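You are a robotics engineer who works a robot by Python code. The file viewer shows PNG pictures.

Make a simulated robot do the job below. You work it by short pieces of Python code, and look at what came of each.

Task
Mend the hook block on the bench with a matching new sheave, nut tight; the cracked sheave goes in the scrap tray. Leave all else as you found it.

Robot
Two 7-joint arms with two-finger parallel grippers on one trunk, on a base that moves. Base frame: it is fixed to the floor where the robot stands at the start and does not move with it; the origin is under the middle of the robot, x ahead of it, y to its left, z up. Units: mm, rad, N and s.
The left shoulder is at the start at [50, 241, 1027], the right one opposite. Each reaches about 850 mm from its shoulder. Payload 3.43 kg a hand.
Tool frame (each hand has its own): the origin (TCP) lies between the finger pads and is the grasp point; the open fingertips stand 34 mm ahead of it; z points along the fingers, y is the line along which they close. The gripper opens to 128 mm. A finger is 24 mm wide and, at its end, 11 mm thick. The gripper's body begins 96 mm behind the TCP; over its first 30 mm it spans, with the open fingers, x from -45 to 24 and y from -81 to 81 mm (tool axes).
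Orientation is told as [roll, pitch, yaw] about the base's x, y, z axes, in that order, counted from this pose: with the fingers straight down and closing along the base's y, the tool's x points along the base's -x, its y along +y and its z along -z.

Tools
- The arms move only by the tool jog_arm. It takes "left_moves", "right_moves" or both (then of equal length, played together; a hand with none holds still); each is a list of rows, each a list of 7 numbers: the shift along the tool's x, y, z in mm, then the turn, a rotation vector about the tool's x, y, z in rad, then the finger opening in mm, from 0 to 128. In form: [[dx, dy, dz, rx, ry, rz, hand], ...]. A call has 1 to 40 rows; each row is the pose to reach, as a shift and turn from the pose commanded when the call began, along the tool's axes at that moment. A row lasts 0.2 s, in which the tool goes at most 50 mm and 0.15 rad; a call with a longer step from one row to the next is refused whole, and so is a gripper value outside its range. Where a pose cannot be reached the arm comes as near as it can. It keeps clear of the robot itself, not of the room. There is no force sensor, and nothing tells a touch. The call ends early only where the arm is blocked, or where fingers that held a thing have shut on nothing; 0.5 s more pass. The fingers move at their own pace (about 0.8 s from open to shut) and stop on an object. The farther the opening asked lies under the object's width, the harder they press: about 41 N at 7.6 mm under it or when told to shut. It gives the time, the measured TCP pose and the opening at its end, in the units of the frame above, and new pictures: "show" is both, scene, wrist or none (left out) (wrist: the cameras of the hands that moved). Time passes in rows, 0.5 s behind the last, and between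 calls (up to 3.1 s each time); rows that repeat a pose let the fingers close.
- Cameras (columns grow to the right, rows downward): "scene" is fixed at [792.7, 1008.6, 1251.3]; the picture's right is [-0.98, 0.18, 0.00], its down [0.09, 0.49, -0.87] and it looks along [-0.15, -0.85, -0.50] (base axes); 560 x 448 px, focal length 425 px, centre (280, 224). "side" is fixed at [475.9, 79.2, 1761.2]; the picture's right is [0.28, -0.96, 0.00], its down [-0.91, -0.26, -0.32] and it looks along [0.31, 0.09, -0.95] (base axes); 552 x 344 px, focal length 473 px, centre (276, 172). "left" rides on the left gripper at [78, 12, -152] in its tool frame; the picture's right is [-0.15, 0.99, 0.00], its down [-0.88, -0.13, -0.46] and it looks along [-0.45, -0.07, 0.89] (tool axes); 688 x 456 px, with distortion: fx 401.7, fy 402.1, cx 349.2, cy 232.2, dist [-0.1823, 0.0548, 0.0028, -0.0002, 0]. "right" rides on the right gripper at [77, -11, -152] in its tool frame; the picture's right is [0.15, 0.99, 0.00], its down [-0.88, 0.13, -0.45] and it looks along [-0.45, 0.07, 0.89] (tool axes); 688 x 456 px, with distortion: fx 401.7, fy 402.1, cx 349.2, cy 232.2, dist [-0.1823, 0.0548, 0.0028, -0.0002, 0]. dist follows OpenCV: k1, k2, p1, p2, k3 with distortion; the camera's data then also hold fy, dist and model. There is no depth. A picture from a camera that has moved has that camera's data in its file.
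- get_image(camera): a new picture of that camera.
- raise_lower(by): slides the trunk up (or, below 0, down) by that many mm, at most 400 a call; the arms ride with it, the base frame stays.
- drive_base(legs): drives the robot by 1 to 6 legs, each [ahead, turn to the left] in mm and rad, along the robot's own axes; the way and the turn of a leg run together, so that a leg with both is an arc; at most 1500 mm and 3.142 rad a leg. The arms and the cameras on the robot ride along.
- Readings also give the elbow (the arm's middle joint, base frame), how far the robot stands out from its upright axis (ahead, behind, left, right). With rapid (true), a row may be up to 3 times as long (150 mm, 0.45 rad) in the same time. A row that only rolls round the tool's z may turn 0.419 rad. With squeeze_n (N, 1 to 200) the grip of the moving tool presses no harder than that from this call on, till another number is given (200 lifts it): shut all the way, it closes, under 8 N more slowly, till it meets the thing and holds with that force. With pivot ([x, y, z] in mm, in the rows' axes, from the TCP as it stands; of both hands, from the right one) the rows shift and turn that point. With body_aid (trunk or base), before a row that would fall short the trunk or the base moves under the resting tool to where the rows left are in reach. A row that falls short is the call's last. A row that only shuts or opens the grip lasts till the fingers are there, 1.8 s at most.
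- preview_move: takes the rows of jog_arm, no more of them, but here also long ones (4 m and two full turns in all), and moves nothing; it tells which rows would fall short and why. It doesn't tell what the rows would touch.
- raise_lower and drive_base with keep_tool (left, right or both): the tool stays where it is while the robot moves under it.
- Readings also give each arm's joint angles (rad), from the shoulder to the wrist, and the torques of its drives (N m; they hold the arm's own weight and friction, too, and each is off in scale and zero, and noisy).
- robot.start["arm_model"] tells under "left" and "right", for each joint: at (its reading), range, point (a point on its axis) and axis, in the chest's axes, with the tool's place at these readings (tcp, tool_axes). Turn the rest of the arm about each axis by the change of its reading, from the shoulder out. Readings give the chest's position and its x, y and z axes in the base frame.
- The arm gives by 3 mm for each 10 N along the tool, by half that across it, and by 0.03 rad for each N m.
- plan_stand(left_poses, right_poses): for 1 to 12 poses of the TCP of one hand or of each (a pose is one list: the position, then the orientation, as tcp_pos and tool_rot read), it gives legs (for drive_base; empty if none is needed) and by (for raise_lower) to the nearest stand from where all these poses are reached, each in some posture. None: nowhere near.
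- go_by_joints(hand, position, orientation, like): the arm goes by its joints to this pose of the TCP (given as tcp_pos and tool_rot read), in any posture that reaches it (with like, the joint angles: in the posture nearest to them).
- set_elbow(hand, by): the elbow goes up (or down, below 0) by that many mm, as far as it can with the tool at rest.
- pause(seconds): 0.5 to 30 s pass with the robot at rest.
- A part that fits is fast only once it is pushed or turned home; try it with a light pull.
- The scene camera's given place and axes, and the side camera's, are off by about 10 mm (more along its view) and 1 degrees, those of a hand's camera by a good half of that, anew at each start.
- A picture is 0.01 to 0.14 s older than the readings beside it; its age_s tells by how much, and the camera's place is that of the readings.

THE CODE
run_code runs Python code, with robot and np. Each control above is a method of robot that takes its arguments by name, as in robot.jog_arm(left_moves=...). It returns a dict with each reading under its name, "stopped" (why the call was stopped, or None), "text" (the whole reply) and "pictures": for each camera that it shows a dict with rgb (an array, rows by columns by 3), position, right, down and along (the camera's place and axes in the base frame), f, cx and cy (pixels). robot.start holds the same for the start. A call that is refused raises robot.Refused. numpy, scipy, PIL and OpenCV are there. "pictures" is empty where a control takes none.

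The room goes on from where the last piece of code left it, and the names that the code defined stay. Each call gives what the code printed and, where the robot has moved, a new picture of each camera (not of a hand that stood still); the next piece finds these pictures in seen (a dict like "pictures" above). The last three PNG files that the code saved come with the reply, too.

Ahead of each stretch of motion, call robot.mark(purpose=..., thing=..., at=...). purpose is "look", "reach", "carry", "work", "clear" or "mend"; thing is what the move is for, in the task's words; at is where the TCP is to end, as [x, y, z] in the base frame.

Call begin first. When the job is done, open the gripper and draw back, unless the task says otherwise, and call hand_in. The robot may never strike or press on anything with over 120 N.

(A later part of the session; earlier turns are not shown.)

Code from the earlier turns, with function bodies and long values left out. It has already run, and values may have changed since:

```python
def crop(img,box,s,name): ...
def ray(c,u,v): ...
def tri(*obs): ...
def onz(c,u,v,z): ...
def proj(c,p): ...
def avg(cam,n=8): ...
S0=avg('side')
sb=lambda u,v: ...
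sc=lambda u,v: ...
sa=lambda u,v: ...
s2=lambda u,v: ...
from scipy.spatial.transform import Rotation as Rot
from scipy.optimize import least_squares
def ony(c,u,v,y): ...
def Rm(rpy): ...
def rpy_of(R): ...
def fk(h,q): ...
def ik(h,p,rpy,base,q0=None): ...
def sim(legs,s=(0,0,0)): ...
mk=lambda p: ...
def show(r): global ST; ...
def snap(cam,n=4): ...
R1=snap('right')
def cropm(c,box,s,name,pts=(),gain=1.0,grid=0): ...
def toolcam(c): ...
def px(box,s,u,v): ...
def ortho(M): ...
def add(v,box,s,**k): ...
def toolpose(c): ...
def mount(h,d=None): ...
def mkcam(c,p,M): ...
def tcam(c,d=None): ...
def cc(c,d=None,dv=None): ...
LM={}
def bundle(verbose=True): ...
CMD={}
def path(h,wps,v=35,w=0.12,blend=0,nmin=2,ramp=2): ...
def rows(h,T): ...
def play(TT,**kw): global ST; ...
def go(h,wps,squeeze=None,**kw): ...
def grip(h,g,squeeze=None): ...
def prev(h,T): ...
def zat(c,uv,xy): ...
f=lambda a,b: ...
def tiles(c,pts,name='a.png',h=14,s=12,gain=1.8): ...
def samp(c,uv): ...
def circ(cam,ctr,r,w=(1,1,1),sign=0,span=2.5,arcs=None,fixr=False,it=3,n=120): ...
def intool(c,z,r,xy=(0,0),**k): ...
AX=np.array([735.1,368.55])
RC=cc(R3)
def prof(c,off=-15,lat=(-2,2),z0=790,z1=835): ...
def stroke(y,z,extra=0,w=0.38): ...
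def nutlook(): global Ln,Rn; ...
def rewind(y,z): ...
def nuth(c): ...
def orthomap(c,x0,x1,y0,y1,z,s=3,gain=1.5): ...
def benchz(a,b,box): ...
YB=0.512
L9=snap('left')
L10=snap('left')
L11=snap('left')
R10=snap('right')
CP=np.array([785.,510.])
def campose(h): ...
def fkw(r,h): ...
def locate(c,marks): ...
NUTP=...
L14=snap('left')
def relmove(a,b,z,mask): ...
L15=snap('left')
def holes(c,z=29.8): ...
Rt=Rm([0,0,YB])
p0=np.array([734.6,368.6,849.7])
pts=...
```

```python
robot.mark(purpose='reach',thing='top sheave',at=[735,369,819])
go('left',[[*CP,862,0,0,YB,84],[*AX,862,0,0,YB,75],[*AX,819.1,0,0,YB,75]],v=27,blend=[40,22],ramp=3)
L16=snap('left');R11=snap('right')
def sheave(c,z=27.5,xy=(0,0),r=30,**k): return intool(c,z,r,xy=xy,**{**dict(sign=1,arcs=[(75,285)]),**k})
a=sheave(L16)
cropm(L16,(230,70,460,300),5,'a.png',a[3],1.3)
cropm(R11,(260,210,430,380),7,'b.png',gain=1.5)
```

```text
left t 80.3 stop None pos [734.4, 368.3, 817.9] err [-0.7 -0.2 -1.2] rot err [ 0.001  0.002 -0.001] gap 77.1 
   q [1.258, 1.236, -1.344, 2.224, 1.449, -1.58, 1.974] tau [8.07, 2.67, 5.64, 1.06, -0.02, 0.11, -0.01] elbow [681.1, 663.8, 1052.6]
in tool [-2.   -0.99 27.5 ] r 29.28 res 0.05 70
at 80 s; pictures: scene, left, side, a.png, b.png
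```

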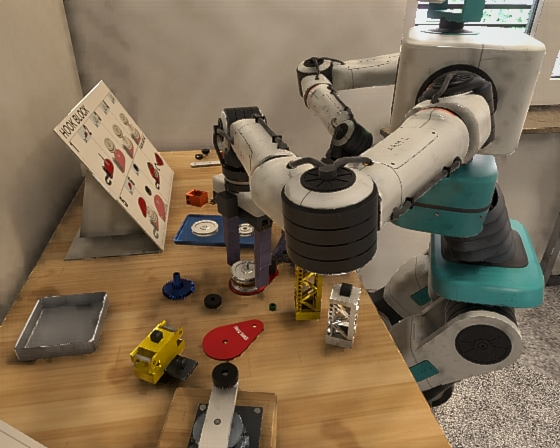

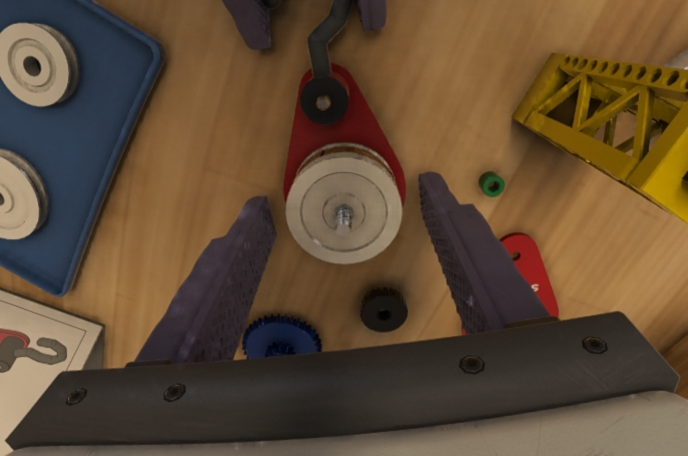

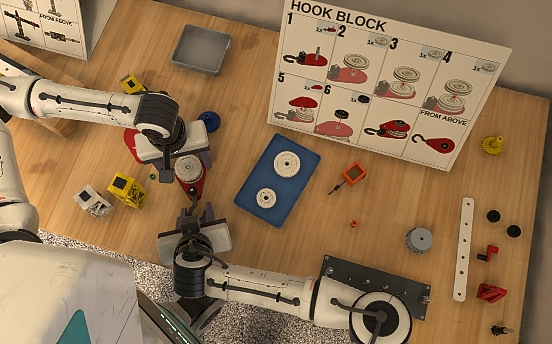

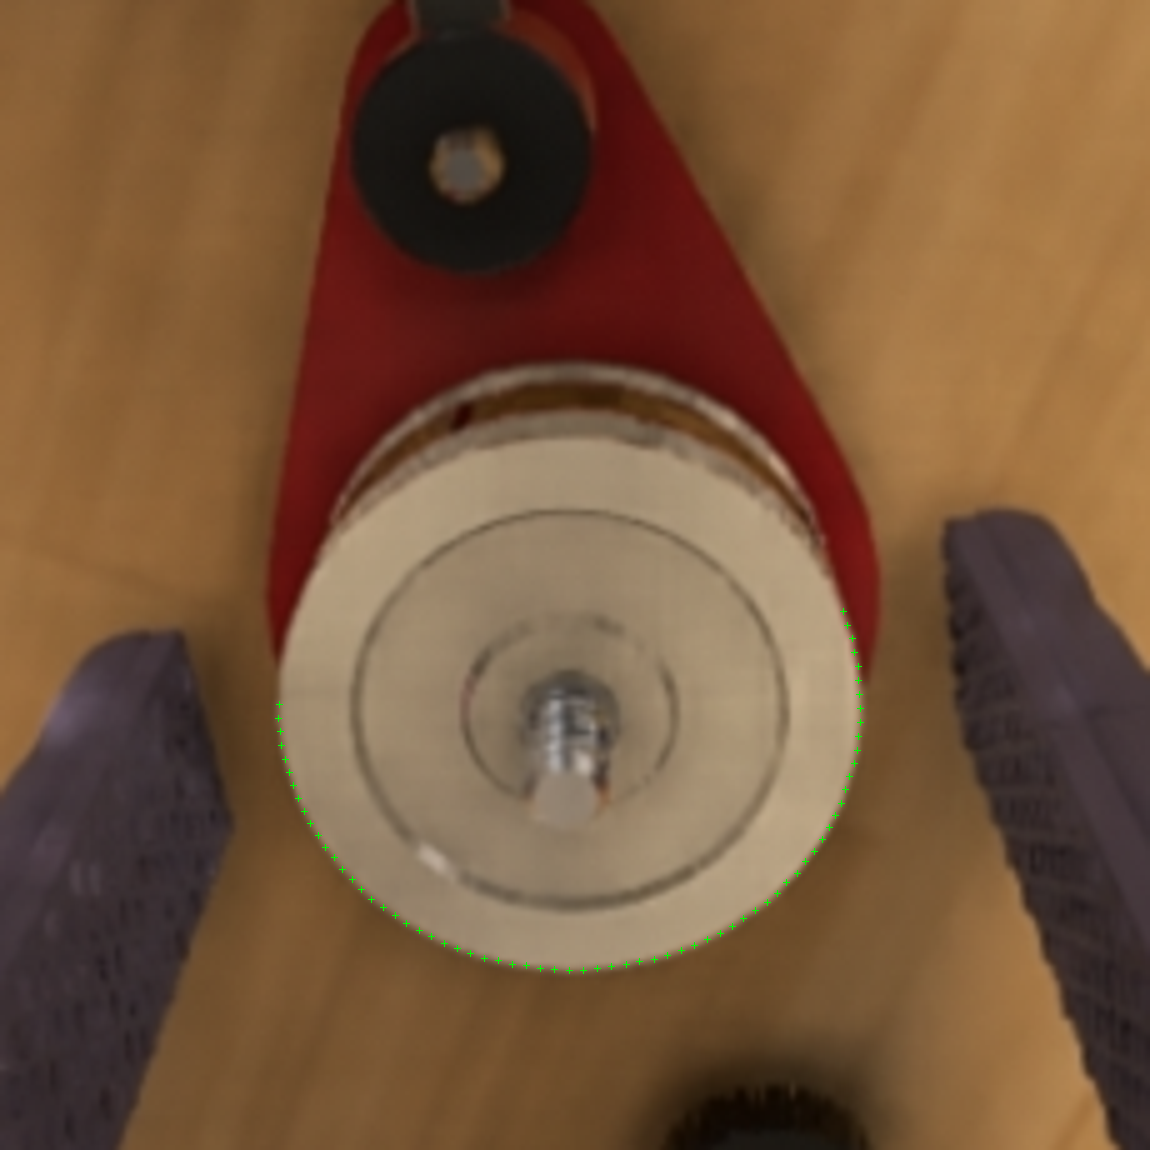

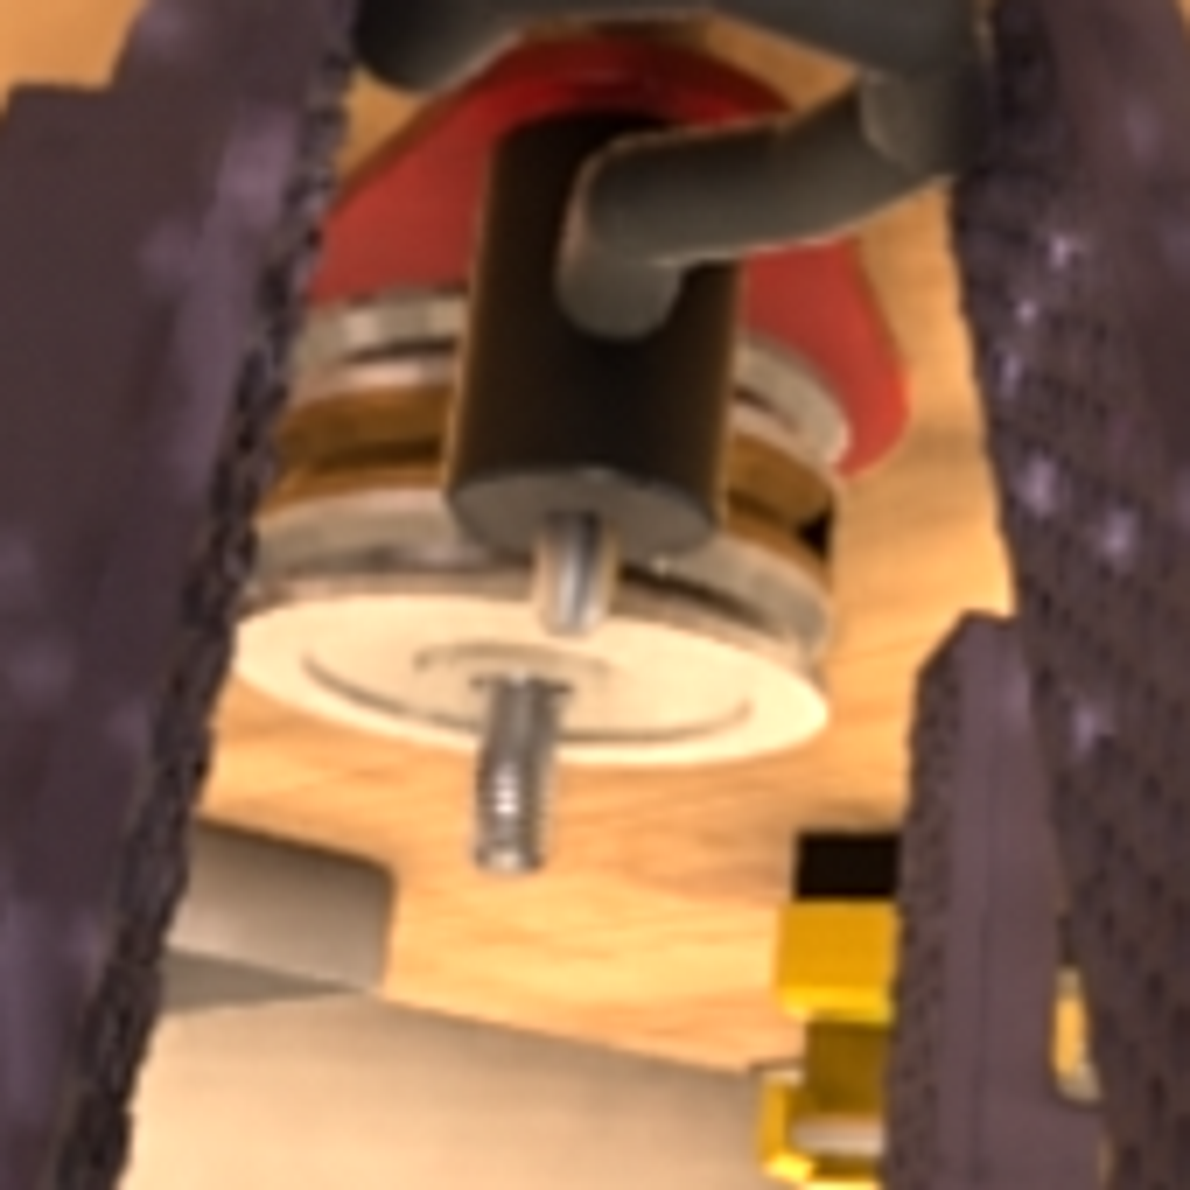

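```python
def marks(c,pose,L,verbose=False):
    """pose: (p,R) of the tool; returns pixels of the marks"""
    t,M=mount('left');k=mkcam(c,pose[0]+pose[1]@t,pose[1]@M);out={}
    for n,(p,r,kw) in L.items():
        try:
            a=circ(k,p,r,**kw)
            if verbose: print('  ',n,(a[0]-p).round(2),round(a[1],2),round(a[2],2),len(a[3]))
            if a[2]<.13 and abs(a[1]-r)<.5: out[n]=(proj(k,a[0]),a[0])
        except Exception as e: pass
    return out
ML={'green':(LM['green'].copy(),3.1,dict(sign=-1,span=2,w=(0,1,0))),
    'pin':(LM['pin'].copy(),1.95,dict(sign=1,span=1.5,w=(-1,0,1.5))),
    'small':(LM['small'].copy(),4.7,dict(sign=-1,span=2.5)),
    'nut':(NUTP.copy(),15,dict(sign=-1,span=3,arcs=[(-40,100)],fixr=True))}
p9=(np.array([*AX,826.]),Rm([0,0,YB]))
m=marks(L9,p9,ML,True)
for n in m: ML[n][0][:]=m[n][1]
def pose_of(c,cmd,L=None,verbose=False):
    L=ML if L is None else L;p,R=np.array(cmd[:3],float),Rm(cmd[3:6]);t,M=mount('left');d=np.zeros(6)
    mk=lambda d:(p+d[:3],Rot.from_rotvec(d[3:]).as_matrix()@R)
    for it in range(2):
        m=marks(c,mk(d),L,verbose and it==1);X=np.array([L[n][0] for n in m]);uv=np.array([m[n][0] for n in m])
        def f(d):
            P_,R_=mk(d);return np.r_[((proj(mkcam(c,P_+R_@t,R_@M),X)-uv)/.15).ravel(),d[:3]/2,d[3:]/.003]
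        s=least_squares(f,d);d=s.x
    print('pose',mk(d)[0].round(2),'d',d.round(4),list(m),'res px',(abs(s.fun[:-6]).max()*.15).round(2));return mk(d)
for c,z in((L9,826),(L10,825.2),(L16,819.1)): Pz=pose_of(c,[*AX,z,0,0,YB],verbose=c is L16)
t,M=mount('left');k=mkcam(L16,Pz[0]+Pz[1]@t,Pz[1]@M);print(circ(k,[*AX,791.5],29.3,sign=1,arcs=[(-70,130)])[:3])
k=mkcam(L9,p9[0]+p9[1]@t,p9[1]@M);print(circ(k,[*AX,795.8],35,w=(1,-1,-1),sign=1,arcs=[(-60,120)])[:3])
print('spare',circ(cc(L11),LM['big'],29.5,sign=1,arcs=[(-140,40)],span=3)[:3],circ(cc(R1),LM['big'],29.5,sign=1,arcs=[(-90,90)],span=3)[:3])
```

```text
green [-0.08 -1.09  0.  ] 3.23 0.1 120
   pin [ 0.43 -0.41  0.  ] 1.89 0.05 120
   small [ 0.04 -0.76  0.  ] 5.08 0.05 120
   nut [-0.73 -0.4   0.  ] 15 0.06 47
pose [735.1  368.55 826.  ] d [ 0.001  -0.0028 -0.0031  0.      0.      0.    ] ['green', 'pin', 'small', 'nut'] res px 0.01
pose [734.68 368.5  825.33] d [-0.4194 -0.0451  0.13   -0.0006 -0.0001  0.0004] ['green', 'pin', 'small', 'nut'] res px 0.13
   green [0.08 0.02 0.  ] 3.23 0.09 120
   pin [-0.05 -0.02  0.  ] 1.62 0.05 120
   small [0.02 0.   0.  ] 5.11 0.05 120
   nut [-0.25 -0.13  0.  ] 15 0.1 47
pose [734.41 368.85 817.12] d [-0.6899  0.3016 -1.9815 -0.0028  0.0015  0.0002] ['green', 'pin', 'small', 'nut'] res px 0.23
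(array([735.76536996, 368.5861884 , 791.5       ]), np.float64(28.984366619407098), 0.04865223935563279)
(array([735.36103408, 368.524182  , 795.8       ]), np.float64(34.88313306451362), 0.051490034169134447)
spare (array([809.08907702, 165.54926264, 769.37621667]), np.float64(29.24504630250351), 0.08155032983261279) (array([809.62810481, 166.50255651, 769.37621667]), np.float64(29.540132316841614), 0.10687512245713116)
at 80 s; pictures: none, as the robot has not moved
```

```python
CMD['left'][:3]+=[-0.4,0.1,-1.7]
play({'left':np.array([[*AX,819.2,0,0,YB,70],[*AX,819.2,0,0,YB,0]])},squeeze_n=20)
L17=snap('left');Pz=pose_of(L17,CMD['left']);a=sheave(L17,z=Pz[0][2]-791.5,r=29,arcs=[(105,255)])
robot.mark(purpose='carry',thing='top sheave',at=[815,290,795])
go('left',[[*AX,853,0,0,YB,0]],v=8)
L18=snap('left');R12=snap('right');Pz=pose_of(L18,CMD['left']);a=sheave(L18,z=27.7,r=29,arcs=[(105,255)])
cropm(L18,(230,70,460,300),4,'a.png',a[3],1.3)
cropm(R12,(260,230,430,400),6,'b.png',gain=1.5)
```

```text
left t 81.9 stop None pos [735.1, 368.6, 820.8] err [0.  0.1 1.6] rot err [-0.     0.001 -0.001] gap 56.7 
   q [1.264, 1.237, -1.339, 2.225, 1.456, -1.585, 1.972] tau [8.09, 3.27, 5.63, 0.85, 0.07, 0.0, -0.09] elbow [681.2, 664.0, 1050.5]
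pose [734.44 368.79 819.79] d [-0.6566  0.2398  0.5876 -0.0035  0.0014 -0.0001] ['green', 'pin', 'small', 'nut'] res px 0.1
in tool [-1.22 -0.31 28.29] r 28.99 res 0.049 50
left t 83.4 stop None pos [736.0, 368.6, 855.5] err [0.9 0.1 2.5] rot err [ 0.    -0.001 -0.001] gap 56.7 
   q [1.328, 1.236, -1.279, 2.229, 1.545, -1.669, 1.979] tau [8.66, 2.04, 5.6, 0.39, 0.12, -0.05, -0.06] elbow [683.7, 665.2, 1061.8]
pose [735.25 369.   855.  ] d [ 0.155   0.4515  2.0032 -0.0032  0.0008 -0.0002] ['green', 'pin', 'small', 'nut'] res px 0.08
in tool [-1.06 -0.26 27.7 ] r 28.84 res 0.051 47
at 83 s; pictures: scene, left, side, a.png, b.png
```

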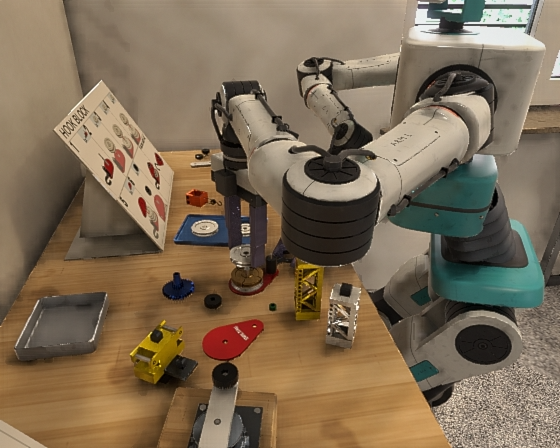

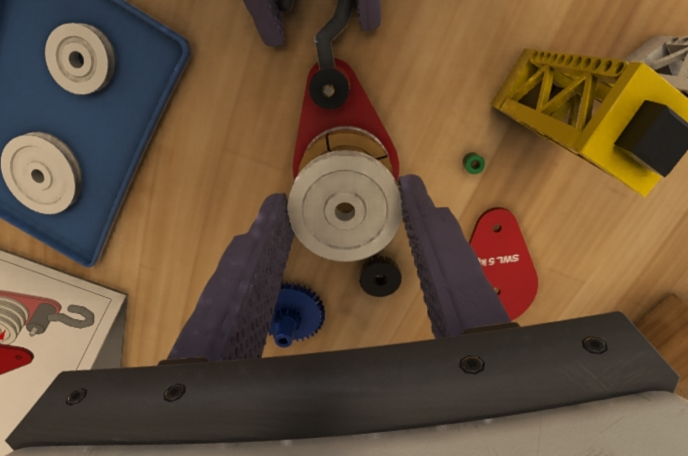

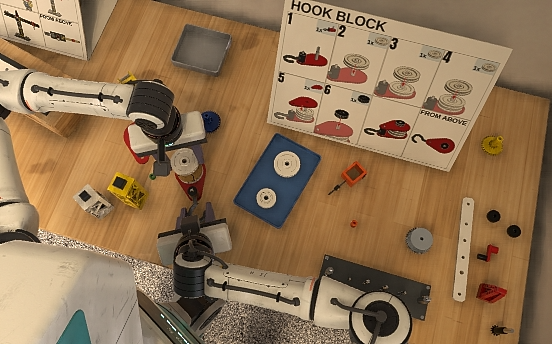

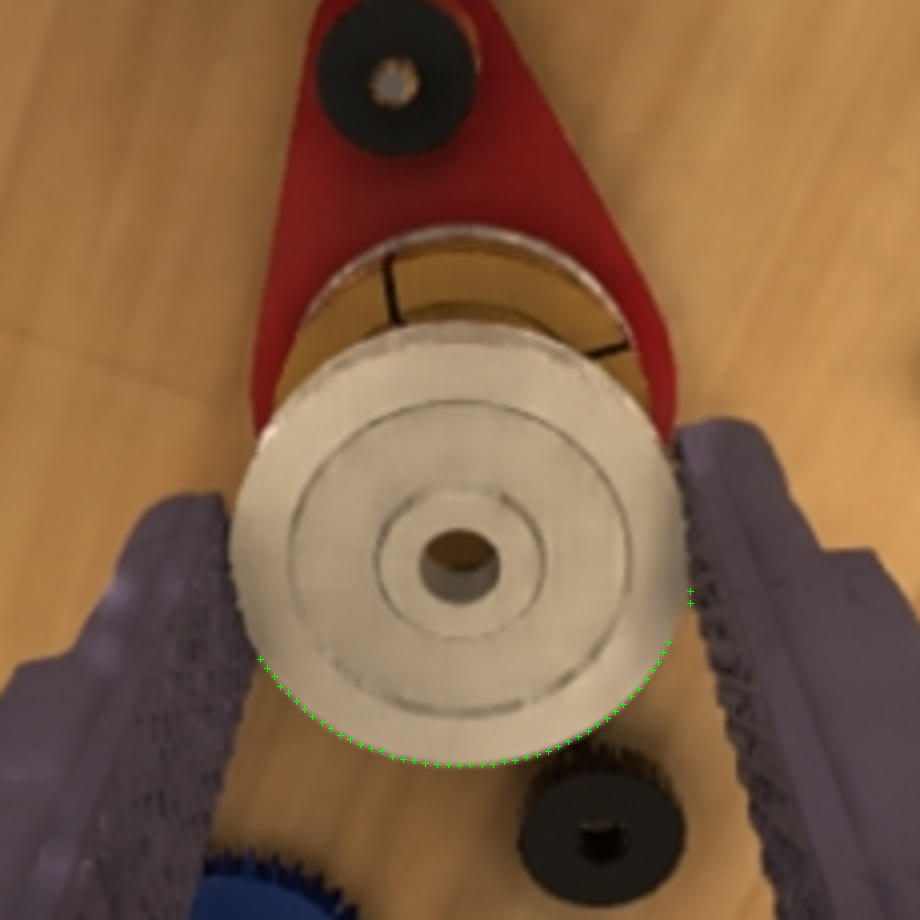

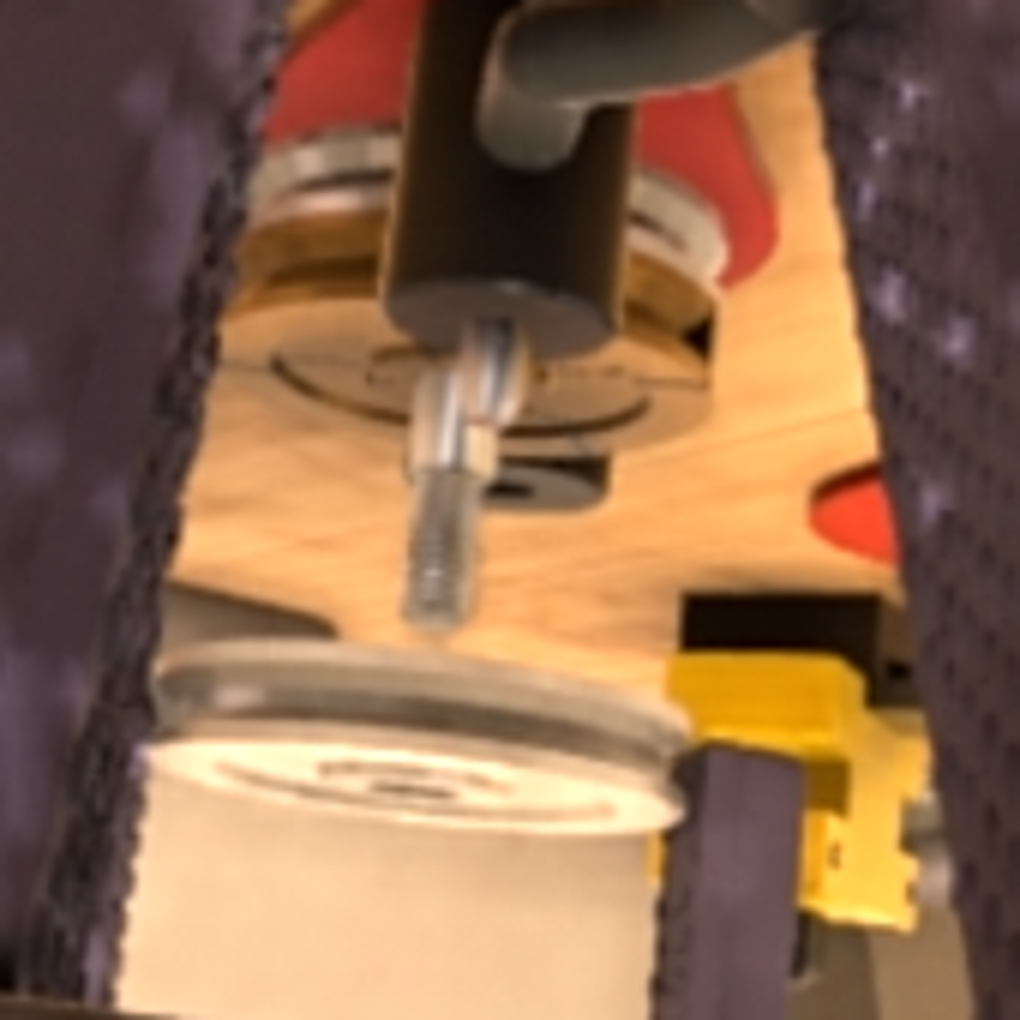

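```python
CMD['left'][:3]-=[-0.4,0.1,-1.7]
SP=np.array([815.,290.])
go('left',[[*(AX+[8,-8]),860,0,0,YB,0],[*SP,852,0,0,YB,0],[*SP,795.5,0,0,YB,0]],v=22,blend=[8,36],ramp=4)
L19=snap('left');a=sheave(L19,z=28.3,r=29,arcs=[(105,255)])
robot.mark(purpose='clear',thing='top sheave',at=[815,290,796])
grip('left',70)
L20=snap('left');a=sheave(L20,z=28.3,r=29)
robot.mark(purpose='reach',thing='cracked sheave',at=[735,369,810])
go('left',[[*SP,860,0,0,YB,72],[*AX,860,0,0,YB,72],[*AX,810,0,0,YB,72]],v=24,blend=[30,22],ramp=4)
L21=snap('left');R13=snap('right');Pz=pose_of(L21,CMD['left'])
cropm(L21,(230,70,460,300),4,'a.png',gain=1.5)
cropm(R13,(260,210,430,380),6,'b.png',gain=1.5)
cropm(L20,(0,0,688,456),1.8,'c.png',gain=1.3)
```

```text
left t 85.9 stop None pos [814.5, 290.2, 796.7] err [-0.5  0.2  1.2] rot err [-0.     0.001 -0.001] gap 56.7 
   q [1.283, 0.913, -1.367, 1.794, 1.395, -1.587, 1.861] tau [11.39, 2.82, 5.84, 1.08, 0.0, 0.07, -0.14] elbow [730.7, 580.8, 1029.1]
in tool [-1.22 -0.32 28.3 ] r 29.0 res 0.048 50
left t 86.6 stop None pos [813.1, 290.0, 795.7] err [-1.9  0.   0.2] rot err [ 0.001  0.002 -0.001] gap 69.8 
   q [1.281, 0.911, -1.367, 1.794, 1.393, -1.585, 1.861] tau [11.73, 2.31, 6.33, 1.33, 0.04, 0.04, -0.04] elbow [729.2, 578.2, 1030.0]
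in tool [-1.69 -0.57 28.3 ] r 29.22 res 0.049 70
left t 89.5 stop None pos [733.8, 368.6, 810.6] err [-1.3  0.1  0.6] rot err [ 0.001  0.002 -0.001] gap 69.8 
   q [1.246, 1.236, -1.354, 2.22, 1.431, -1.562, 1.97] tau [7.84, 3.45, 5.44, 1.16, -0.02, 0.12, -0.02] elbow [683.7, 663.0, 1050.5]
pose [734.27 369.16 809.23] d [-0.8316  0.6145 -0.7683 -0.0025  0.0034  0.0004] ['green', 'pin', 'small', 'nut'] res px 0.19
at 90 s; pictures: scene, left, side, a.png, b.png, c.png
```

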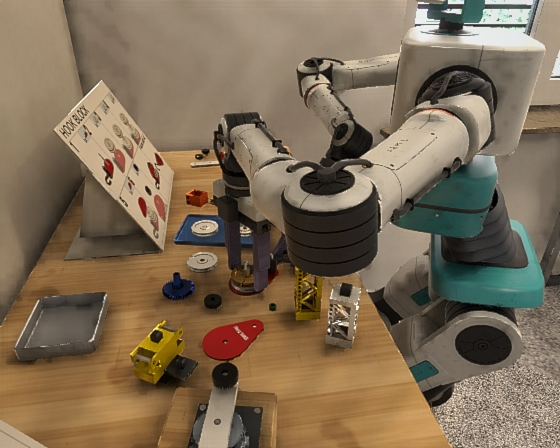

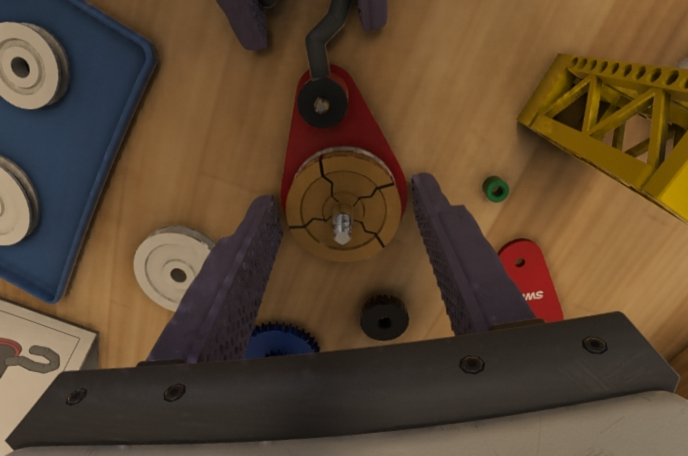

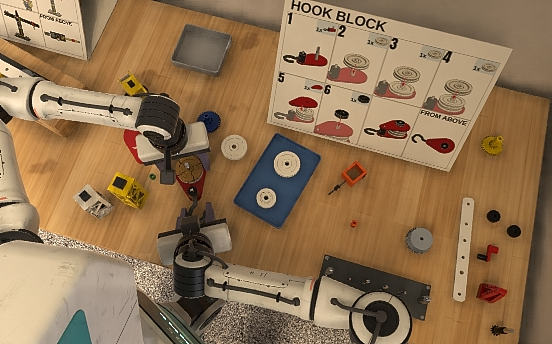

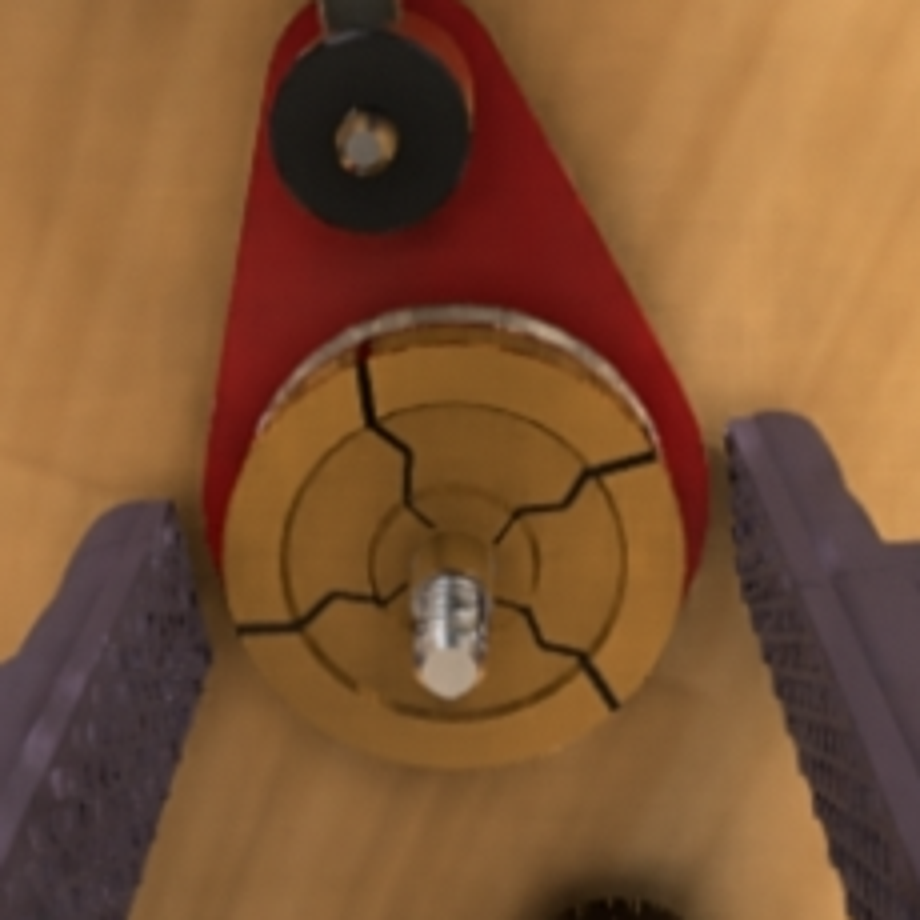

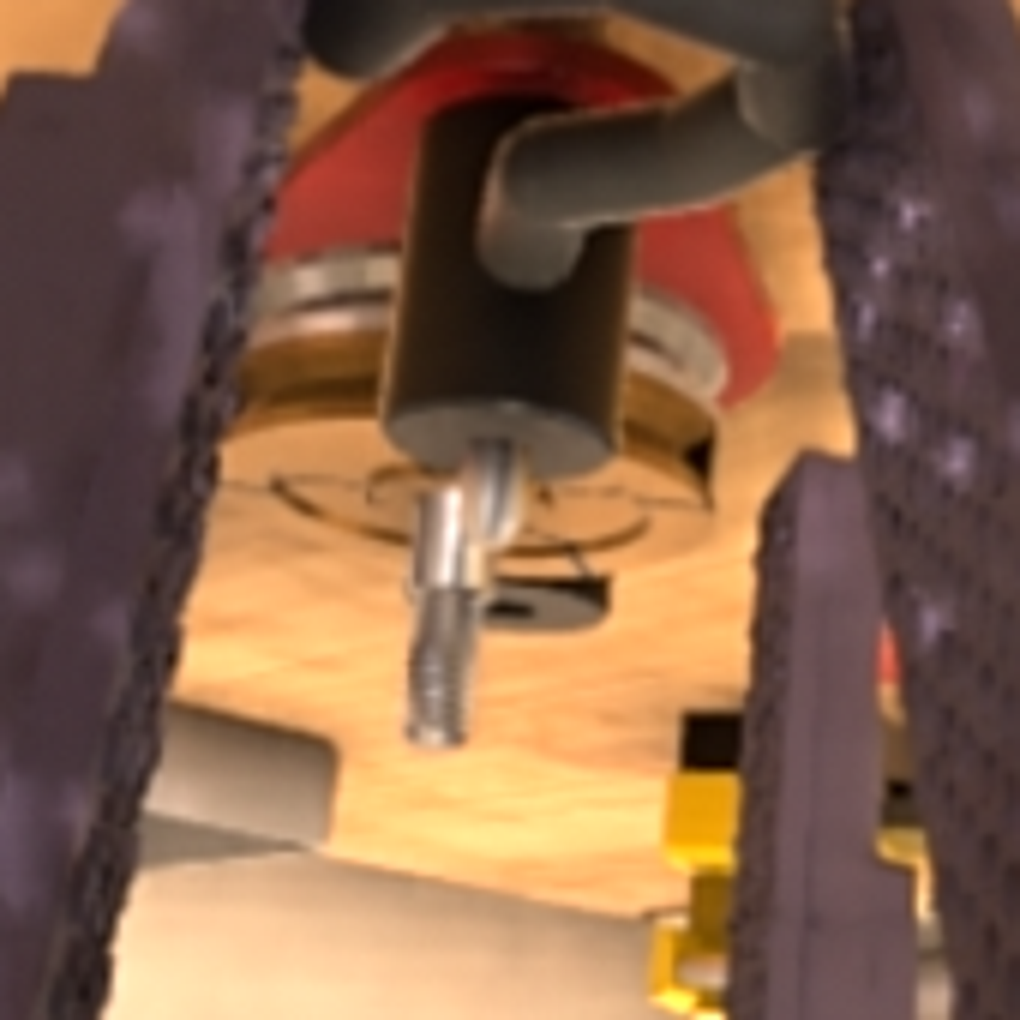

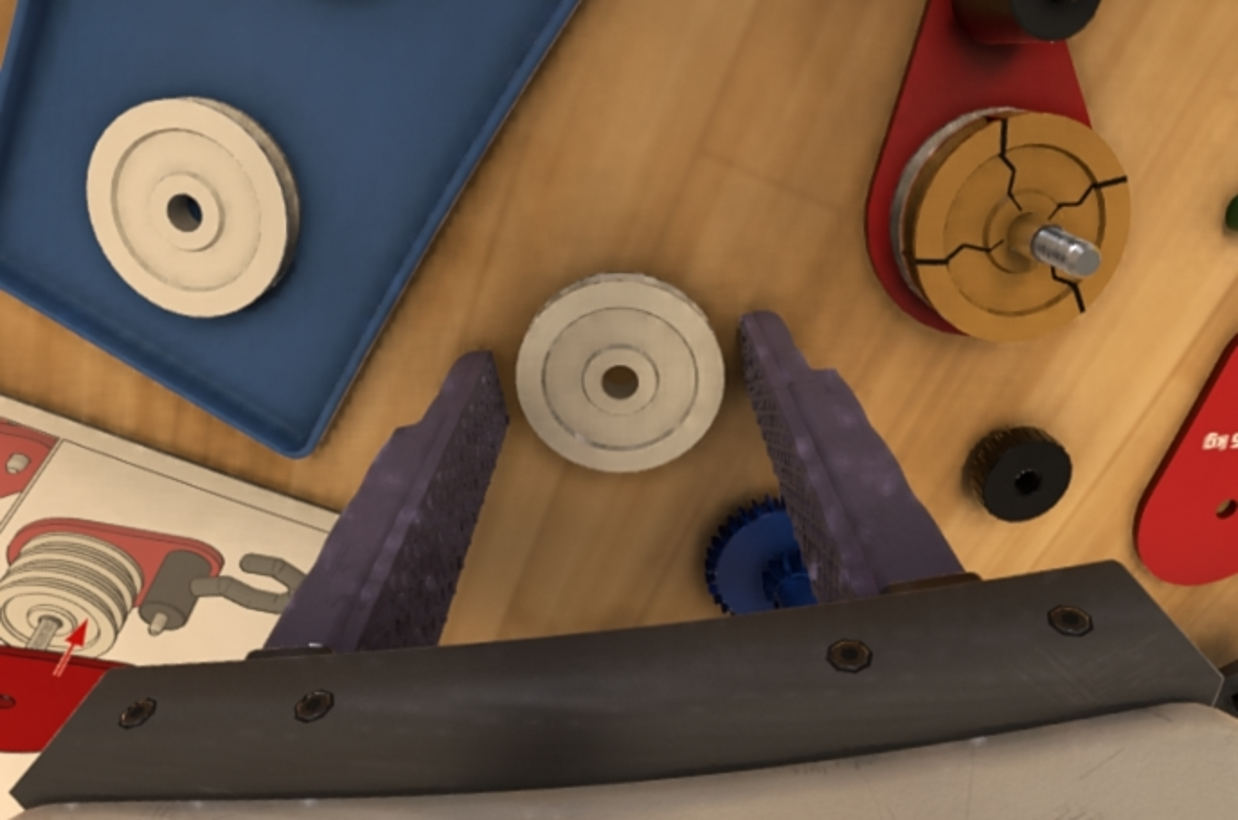

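```python
A2=AX+[0.6,-0.4]
play({'left':np.array([[*A2,810,0,0,YB,66],[*A2,810,0,0,YB,0]])},squeeze_n=20)
L22=snap('left');Pz=pose_of(L22,CMD['left'])
TP=np.array([1030.,440.5])
robot.mark(purpose='carry',thing='cracked sheave',at=[1030,440,798])
go('left',[[*A2,854,0,0,YB,0]],v=9)
L23=snap('left');R14=snap('right');Pz=pose_of(L23,CMD['left'])
T=path('left',[[*(AX+[14,3]),866,0,0,YB,0],[*TP,866,0,0,YB,0],[*TP,840,0,0,YB,0]],v=35,blend=[10,26],ramp=3);prev('left',np.vstack([T,[*TP,797,0,0,YB,0]]))
cropm(R14,(260,230,430,400),6,'b.png',gain=1.5)
```

```text
left t 90.7 stop None pos [735.4, 368.0, 809.5] err [-0.3 -0.2 -0.5] rot err [ 0.001  0.002 -0.001] gap 56.8 
   q [1.246, 1.236, -1.354, 2.217, 1.433, -1.562, 1.969] tau [8.46, 3.03, 5.65, 1.0, 0.05, 0.05, -0.07] elbow [683.7, 663.0, 1050.5]
pose [735.09 368.91 808.96] d [-0.6091  0.763  -1.0447 -0.0024  0.0031 -0.0001] ['green', 'pin', 'small', 'nut'] res px 0.16
left t 92.4 stop None pos [736.3, 369.2, 853.6] err [ 0.6  1.  -0.4] rot err [ 0.001  0.002 -0.001] gap 56.8 
   q [1.326, 1.237, -1.279, 2.227, 1.545, -1.669, 1.976] tau [8.69, 1.95, 5.72, 0.46, 0.06, -0.03, -0.05] elbow [683.6, 663.6, 1061.4]
pose [735.21 369.18 853.99] d [-0.4867  1.0299 -0.0062 -0.0013  0.0007  0.0006] ['green', 'pin', 'small', 'nut'] res px 0.32
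every row is in reach
at 92 s; pictures: scene, left, side, b.png
```

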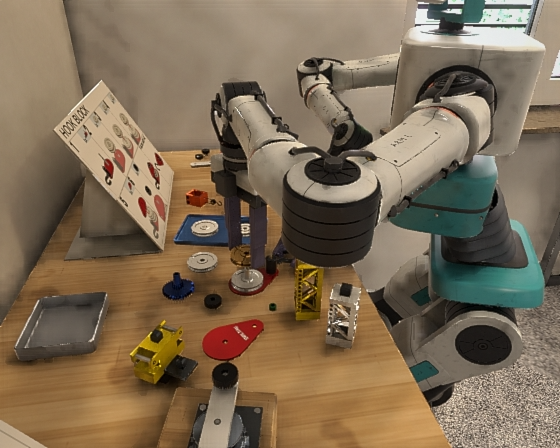

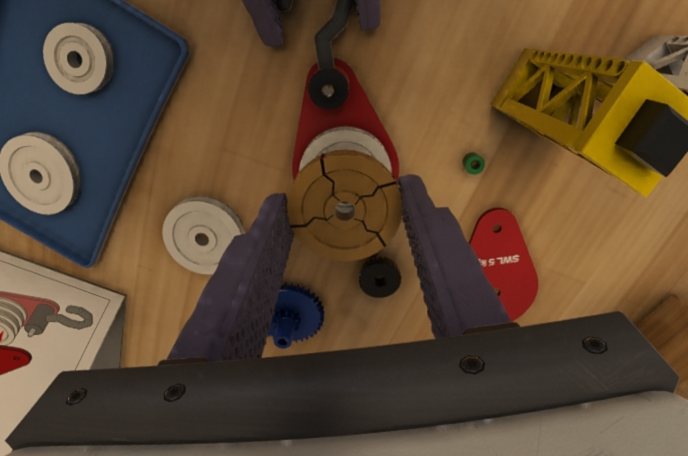

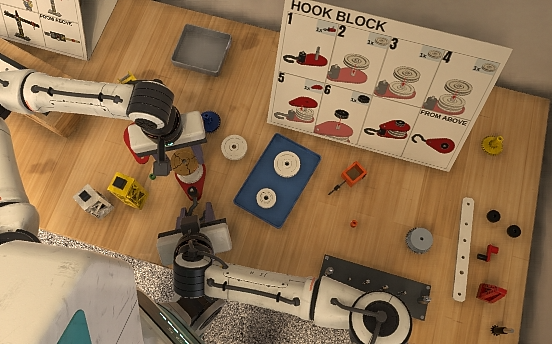

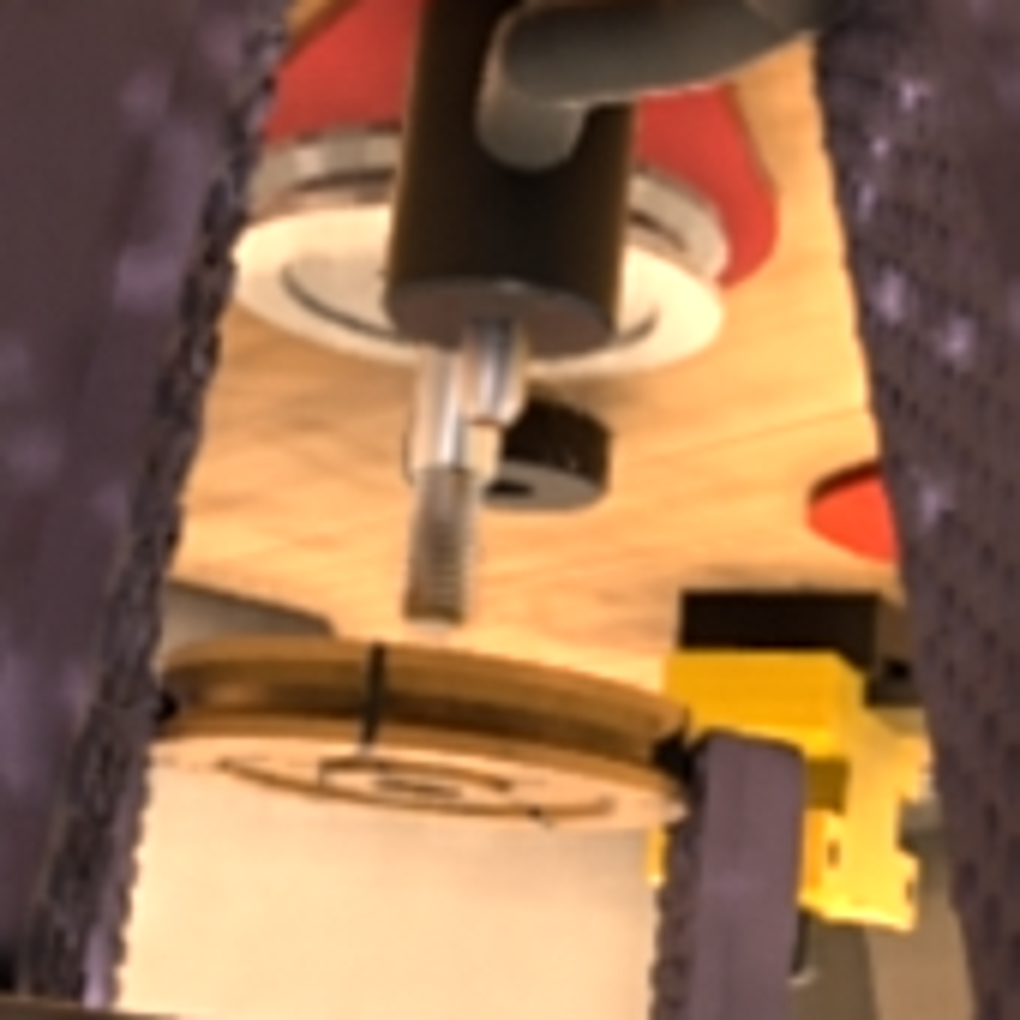

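```python
bk=[onz(cc(S0),*px((0,0),2.5,*p),757.5) for p in((400,3),(690,76),(1370,248))];print(bk)
assert min(b[0] for b in bk)>1100
TP=np.array([1026.,440.5]);YT=0.25
go('left',[[*(AX+[14,3]),868,0,0,YB,0],[*TP,866,0,0,YT,0],[*TP,797.8,0,0,YT,0]],v=30,blend=[10,36],ramp=5)
L24=snap('left');cropm(snap('scene'),(0,260,140,380),8,'a.png')
```

```text
[array([1147.8,  596.7,  757.5]), array([1144.5,  288. ,  757.5]), array([1136.3, -378.8,  757.5])]
left t 96.1 stop None pos [1027.3, 441.7, 799.7] err [1.3 1.2 1.9] rot err [ 0.    -0.002  0.001] gap 56.8 
   q [1.377, 0.798, -1.307, 0.737, 1.388, -1.552, 0.66] tau [12.88, 1.4, 3.9, 1.53, 0.2, 0.23, 0.03] elbow [742.1, 543.4, 1042.8]
at 96 s; pictures: scene, left, side, a.png
```

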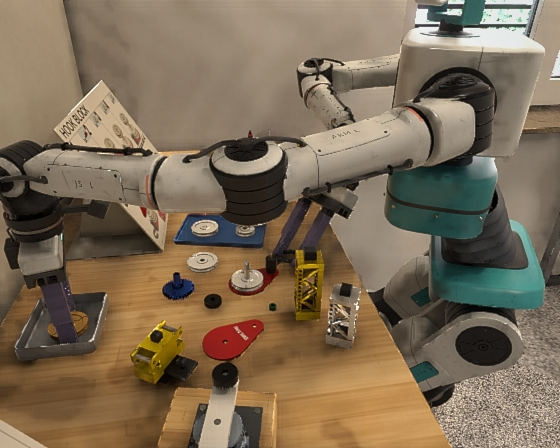

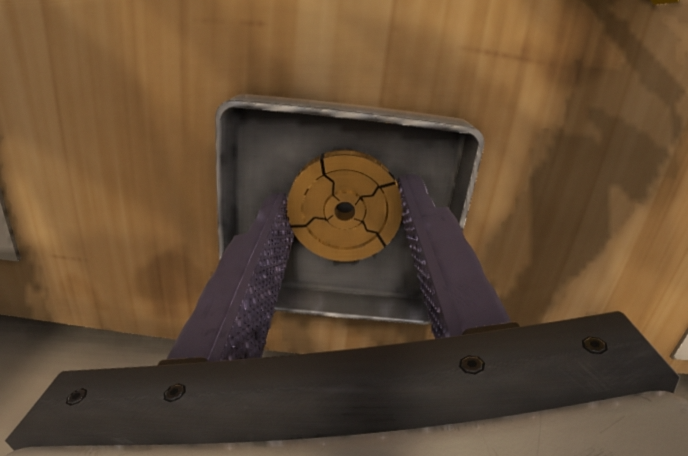

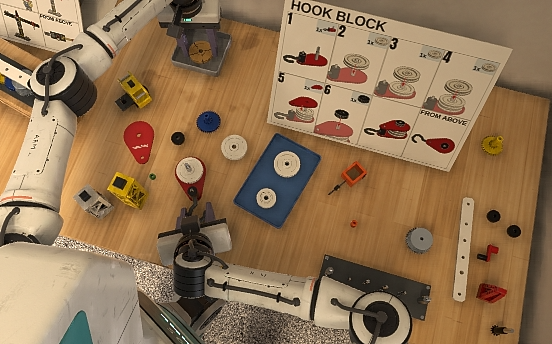

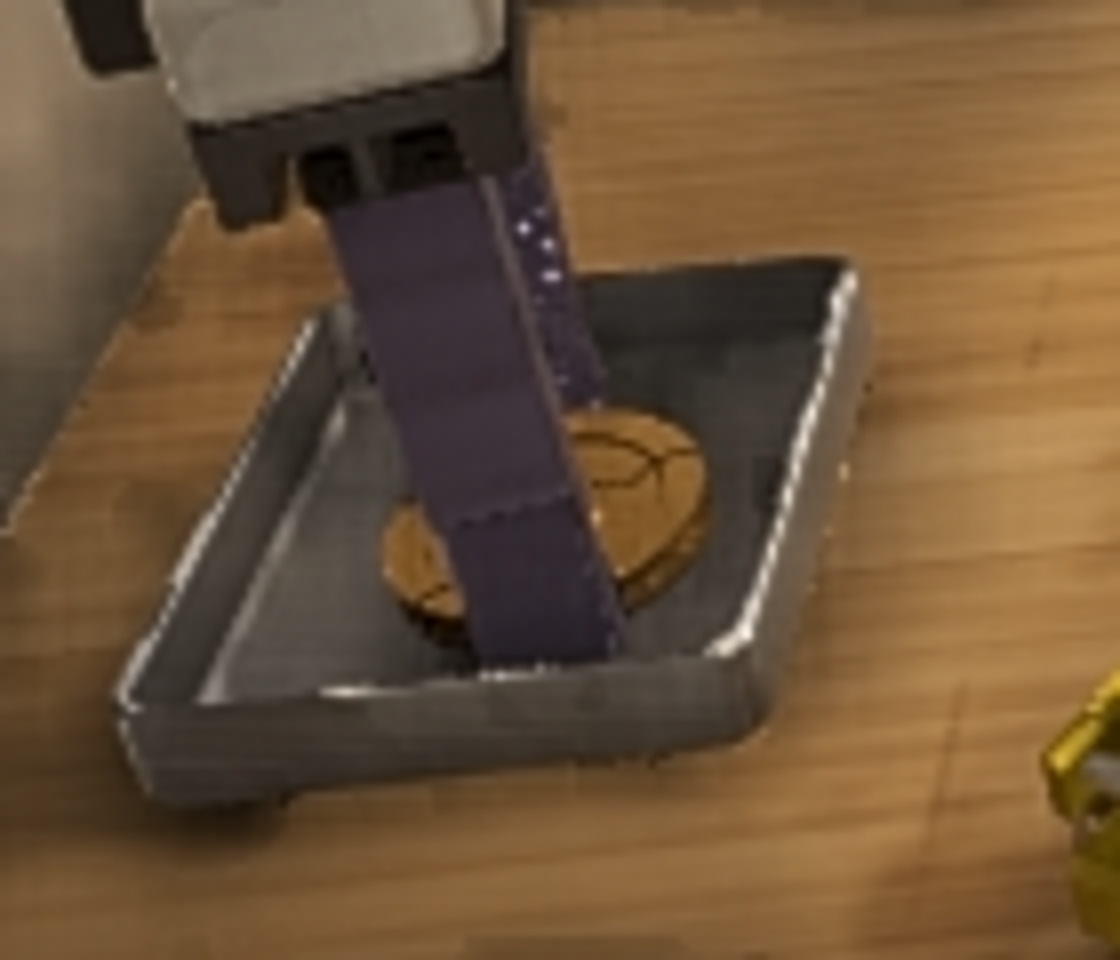

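```python
Pz=pose_of(L23,[*A2,854,0,0,YB]);t,M=mount('left');k=mkcam(L23,Pz[0]+Pz[1]@t,Pz[1]@M)
for z in(769.4,770.5,771.5): print(circ(k,[*LM['big'][:2],z],29,sign=1,arcs=[(-170,40)],span=3)[:3],circ(k,[*LM['big'][:2],z],5.2,sign=-1,span=2)[:3])
robot.mark(purpose='clear',thing='cracked sheave',at=[1026,440,798])
grip('left',67)
BP=np.array([808.4,166.4])
robot.mark(purpose='reach',thing='new sheave',at=[808,166,799])
go('left',[[*TP,866,0,0,YT,67],[855,335,866,0,0,0.4,72],[*BP,856,0,0,YB,72],[*BP,799.5,0,0,YB,72]],v=33,blend=[28,90,32],ramp=5)
L25=snap('left');a=sheave(L25,z=28.3,r=29);b=intool(L25,28.3,5.2,xy=a[0][:2],sign=-1);b=intool(L19,28.3,5.2,xy=(-1.2,-.3),sign=-1)
cropm(L25,(230,110,460,300),5,'a.png',a[3],1.2)
```

```text
pose [735.21 369.18 853.99] d [-0.4867  1.0299 -0.0062 -0.0013  0.0007  0.0006] ['green', 'pin', 'small', 'nut'] res px 0.32
(array([809.56349555, 164.80641459, 769.4       ]), np.float64(29.29026761802342), 0.09759965402954052) (array([809.67832809, 164.74315447, 769.4       ]), np.float64(5.050542477412625), 0.09239836782866284)
(array([808.88002019, 165.62235532, 770.5       ]), np.float64(29.156400148228993), 0.09695237519211553) (array([808.99442299, 165.5554423 , 770.5       ]), np.float64(5.031242646300385), 0.09606297199296243)
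(array([808.2562193 , 166.36418841, 771.5       ]), np.float64(29.037330235624307), 0.09016200873836588) (array([808.36907577, 166.29511853, 771.5       ]), np.float64(5.007421586696631), 0.09221267254585896)
left t 97.0 stop None pos [1026.9, 440.8, 796.6] err [ 0.9  0.3 -1.2] rot err [ 0.    -0.002 -0.001] gap 66.9 
   q [1.375, 0.798, -1.307, 0.742, 1.388, -1.55, 0.663] tau [14.4, 3.1, 4.24, 1.59, 0.12, -0.01, -0.03] elbow [743.2, 542.5, 1042.4]
left t 101.3 stop None pos [806.4, 165.7, 799.2] err [-2.  -0.7 -0.3] rot err [-0.001  0.003 -0.003] gap 73.0 
   q [1.321, 0.525, -1.367, 1.51, 1.354, -1.632, 1.953] tau [14.38, 1.49, 6.42, 1.33, 0.03, 0.12, -0.14] elbow [748.4, 461.8, 1021.7]
in tool [-1.84 -1.49 28.3 ] r 29.23 res 0.048 70
in tool [-1.88 -1.54 28.3 ] r 5.13 res 0.047 120
in tool [-1.27 -0.37 28.3 ] r 5.13 res 0.049 120
at 101 s; pictures: scene, left, side, a.png
```

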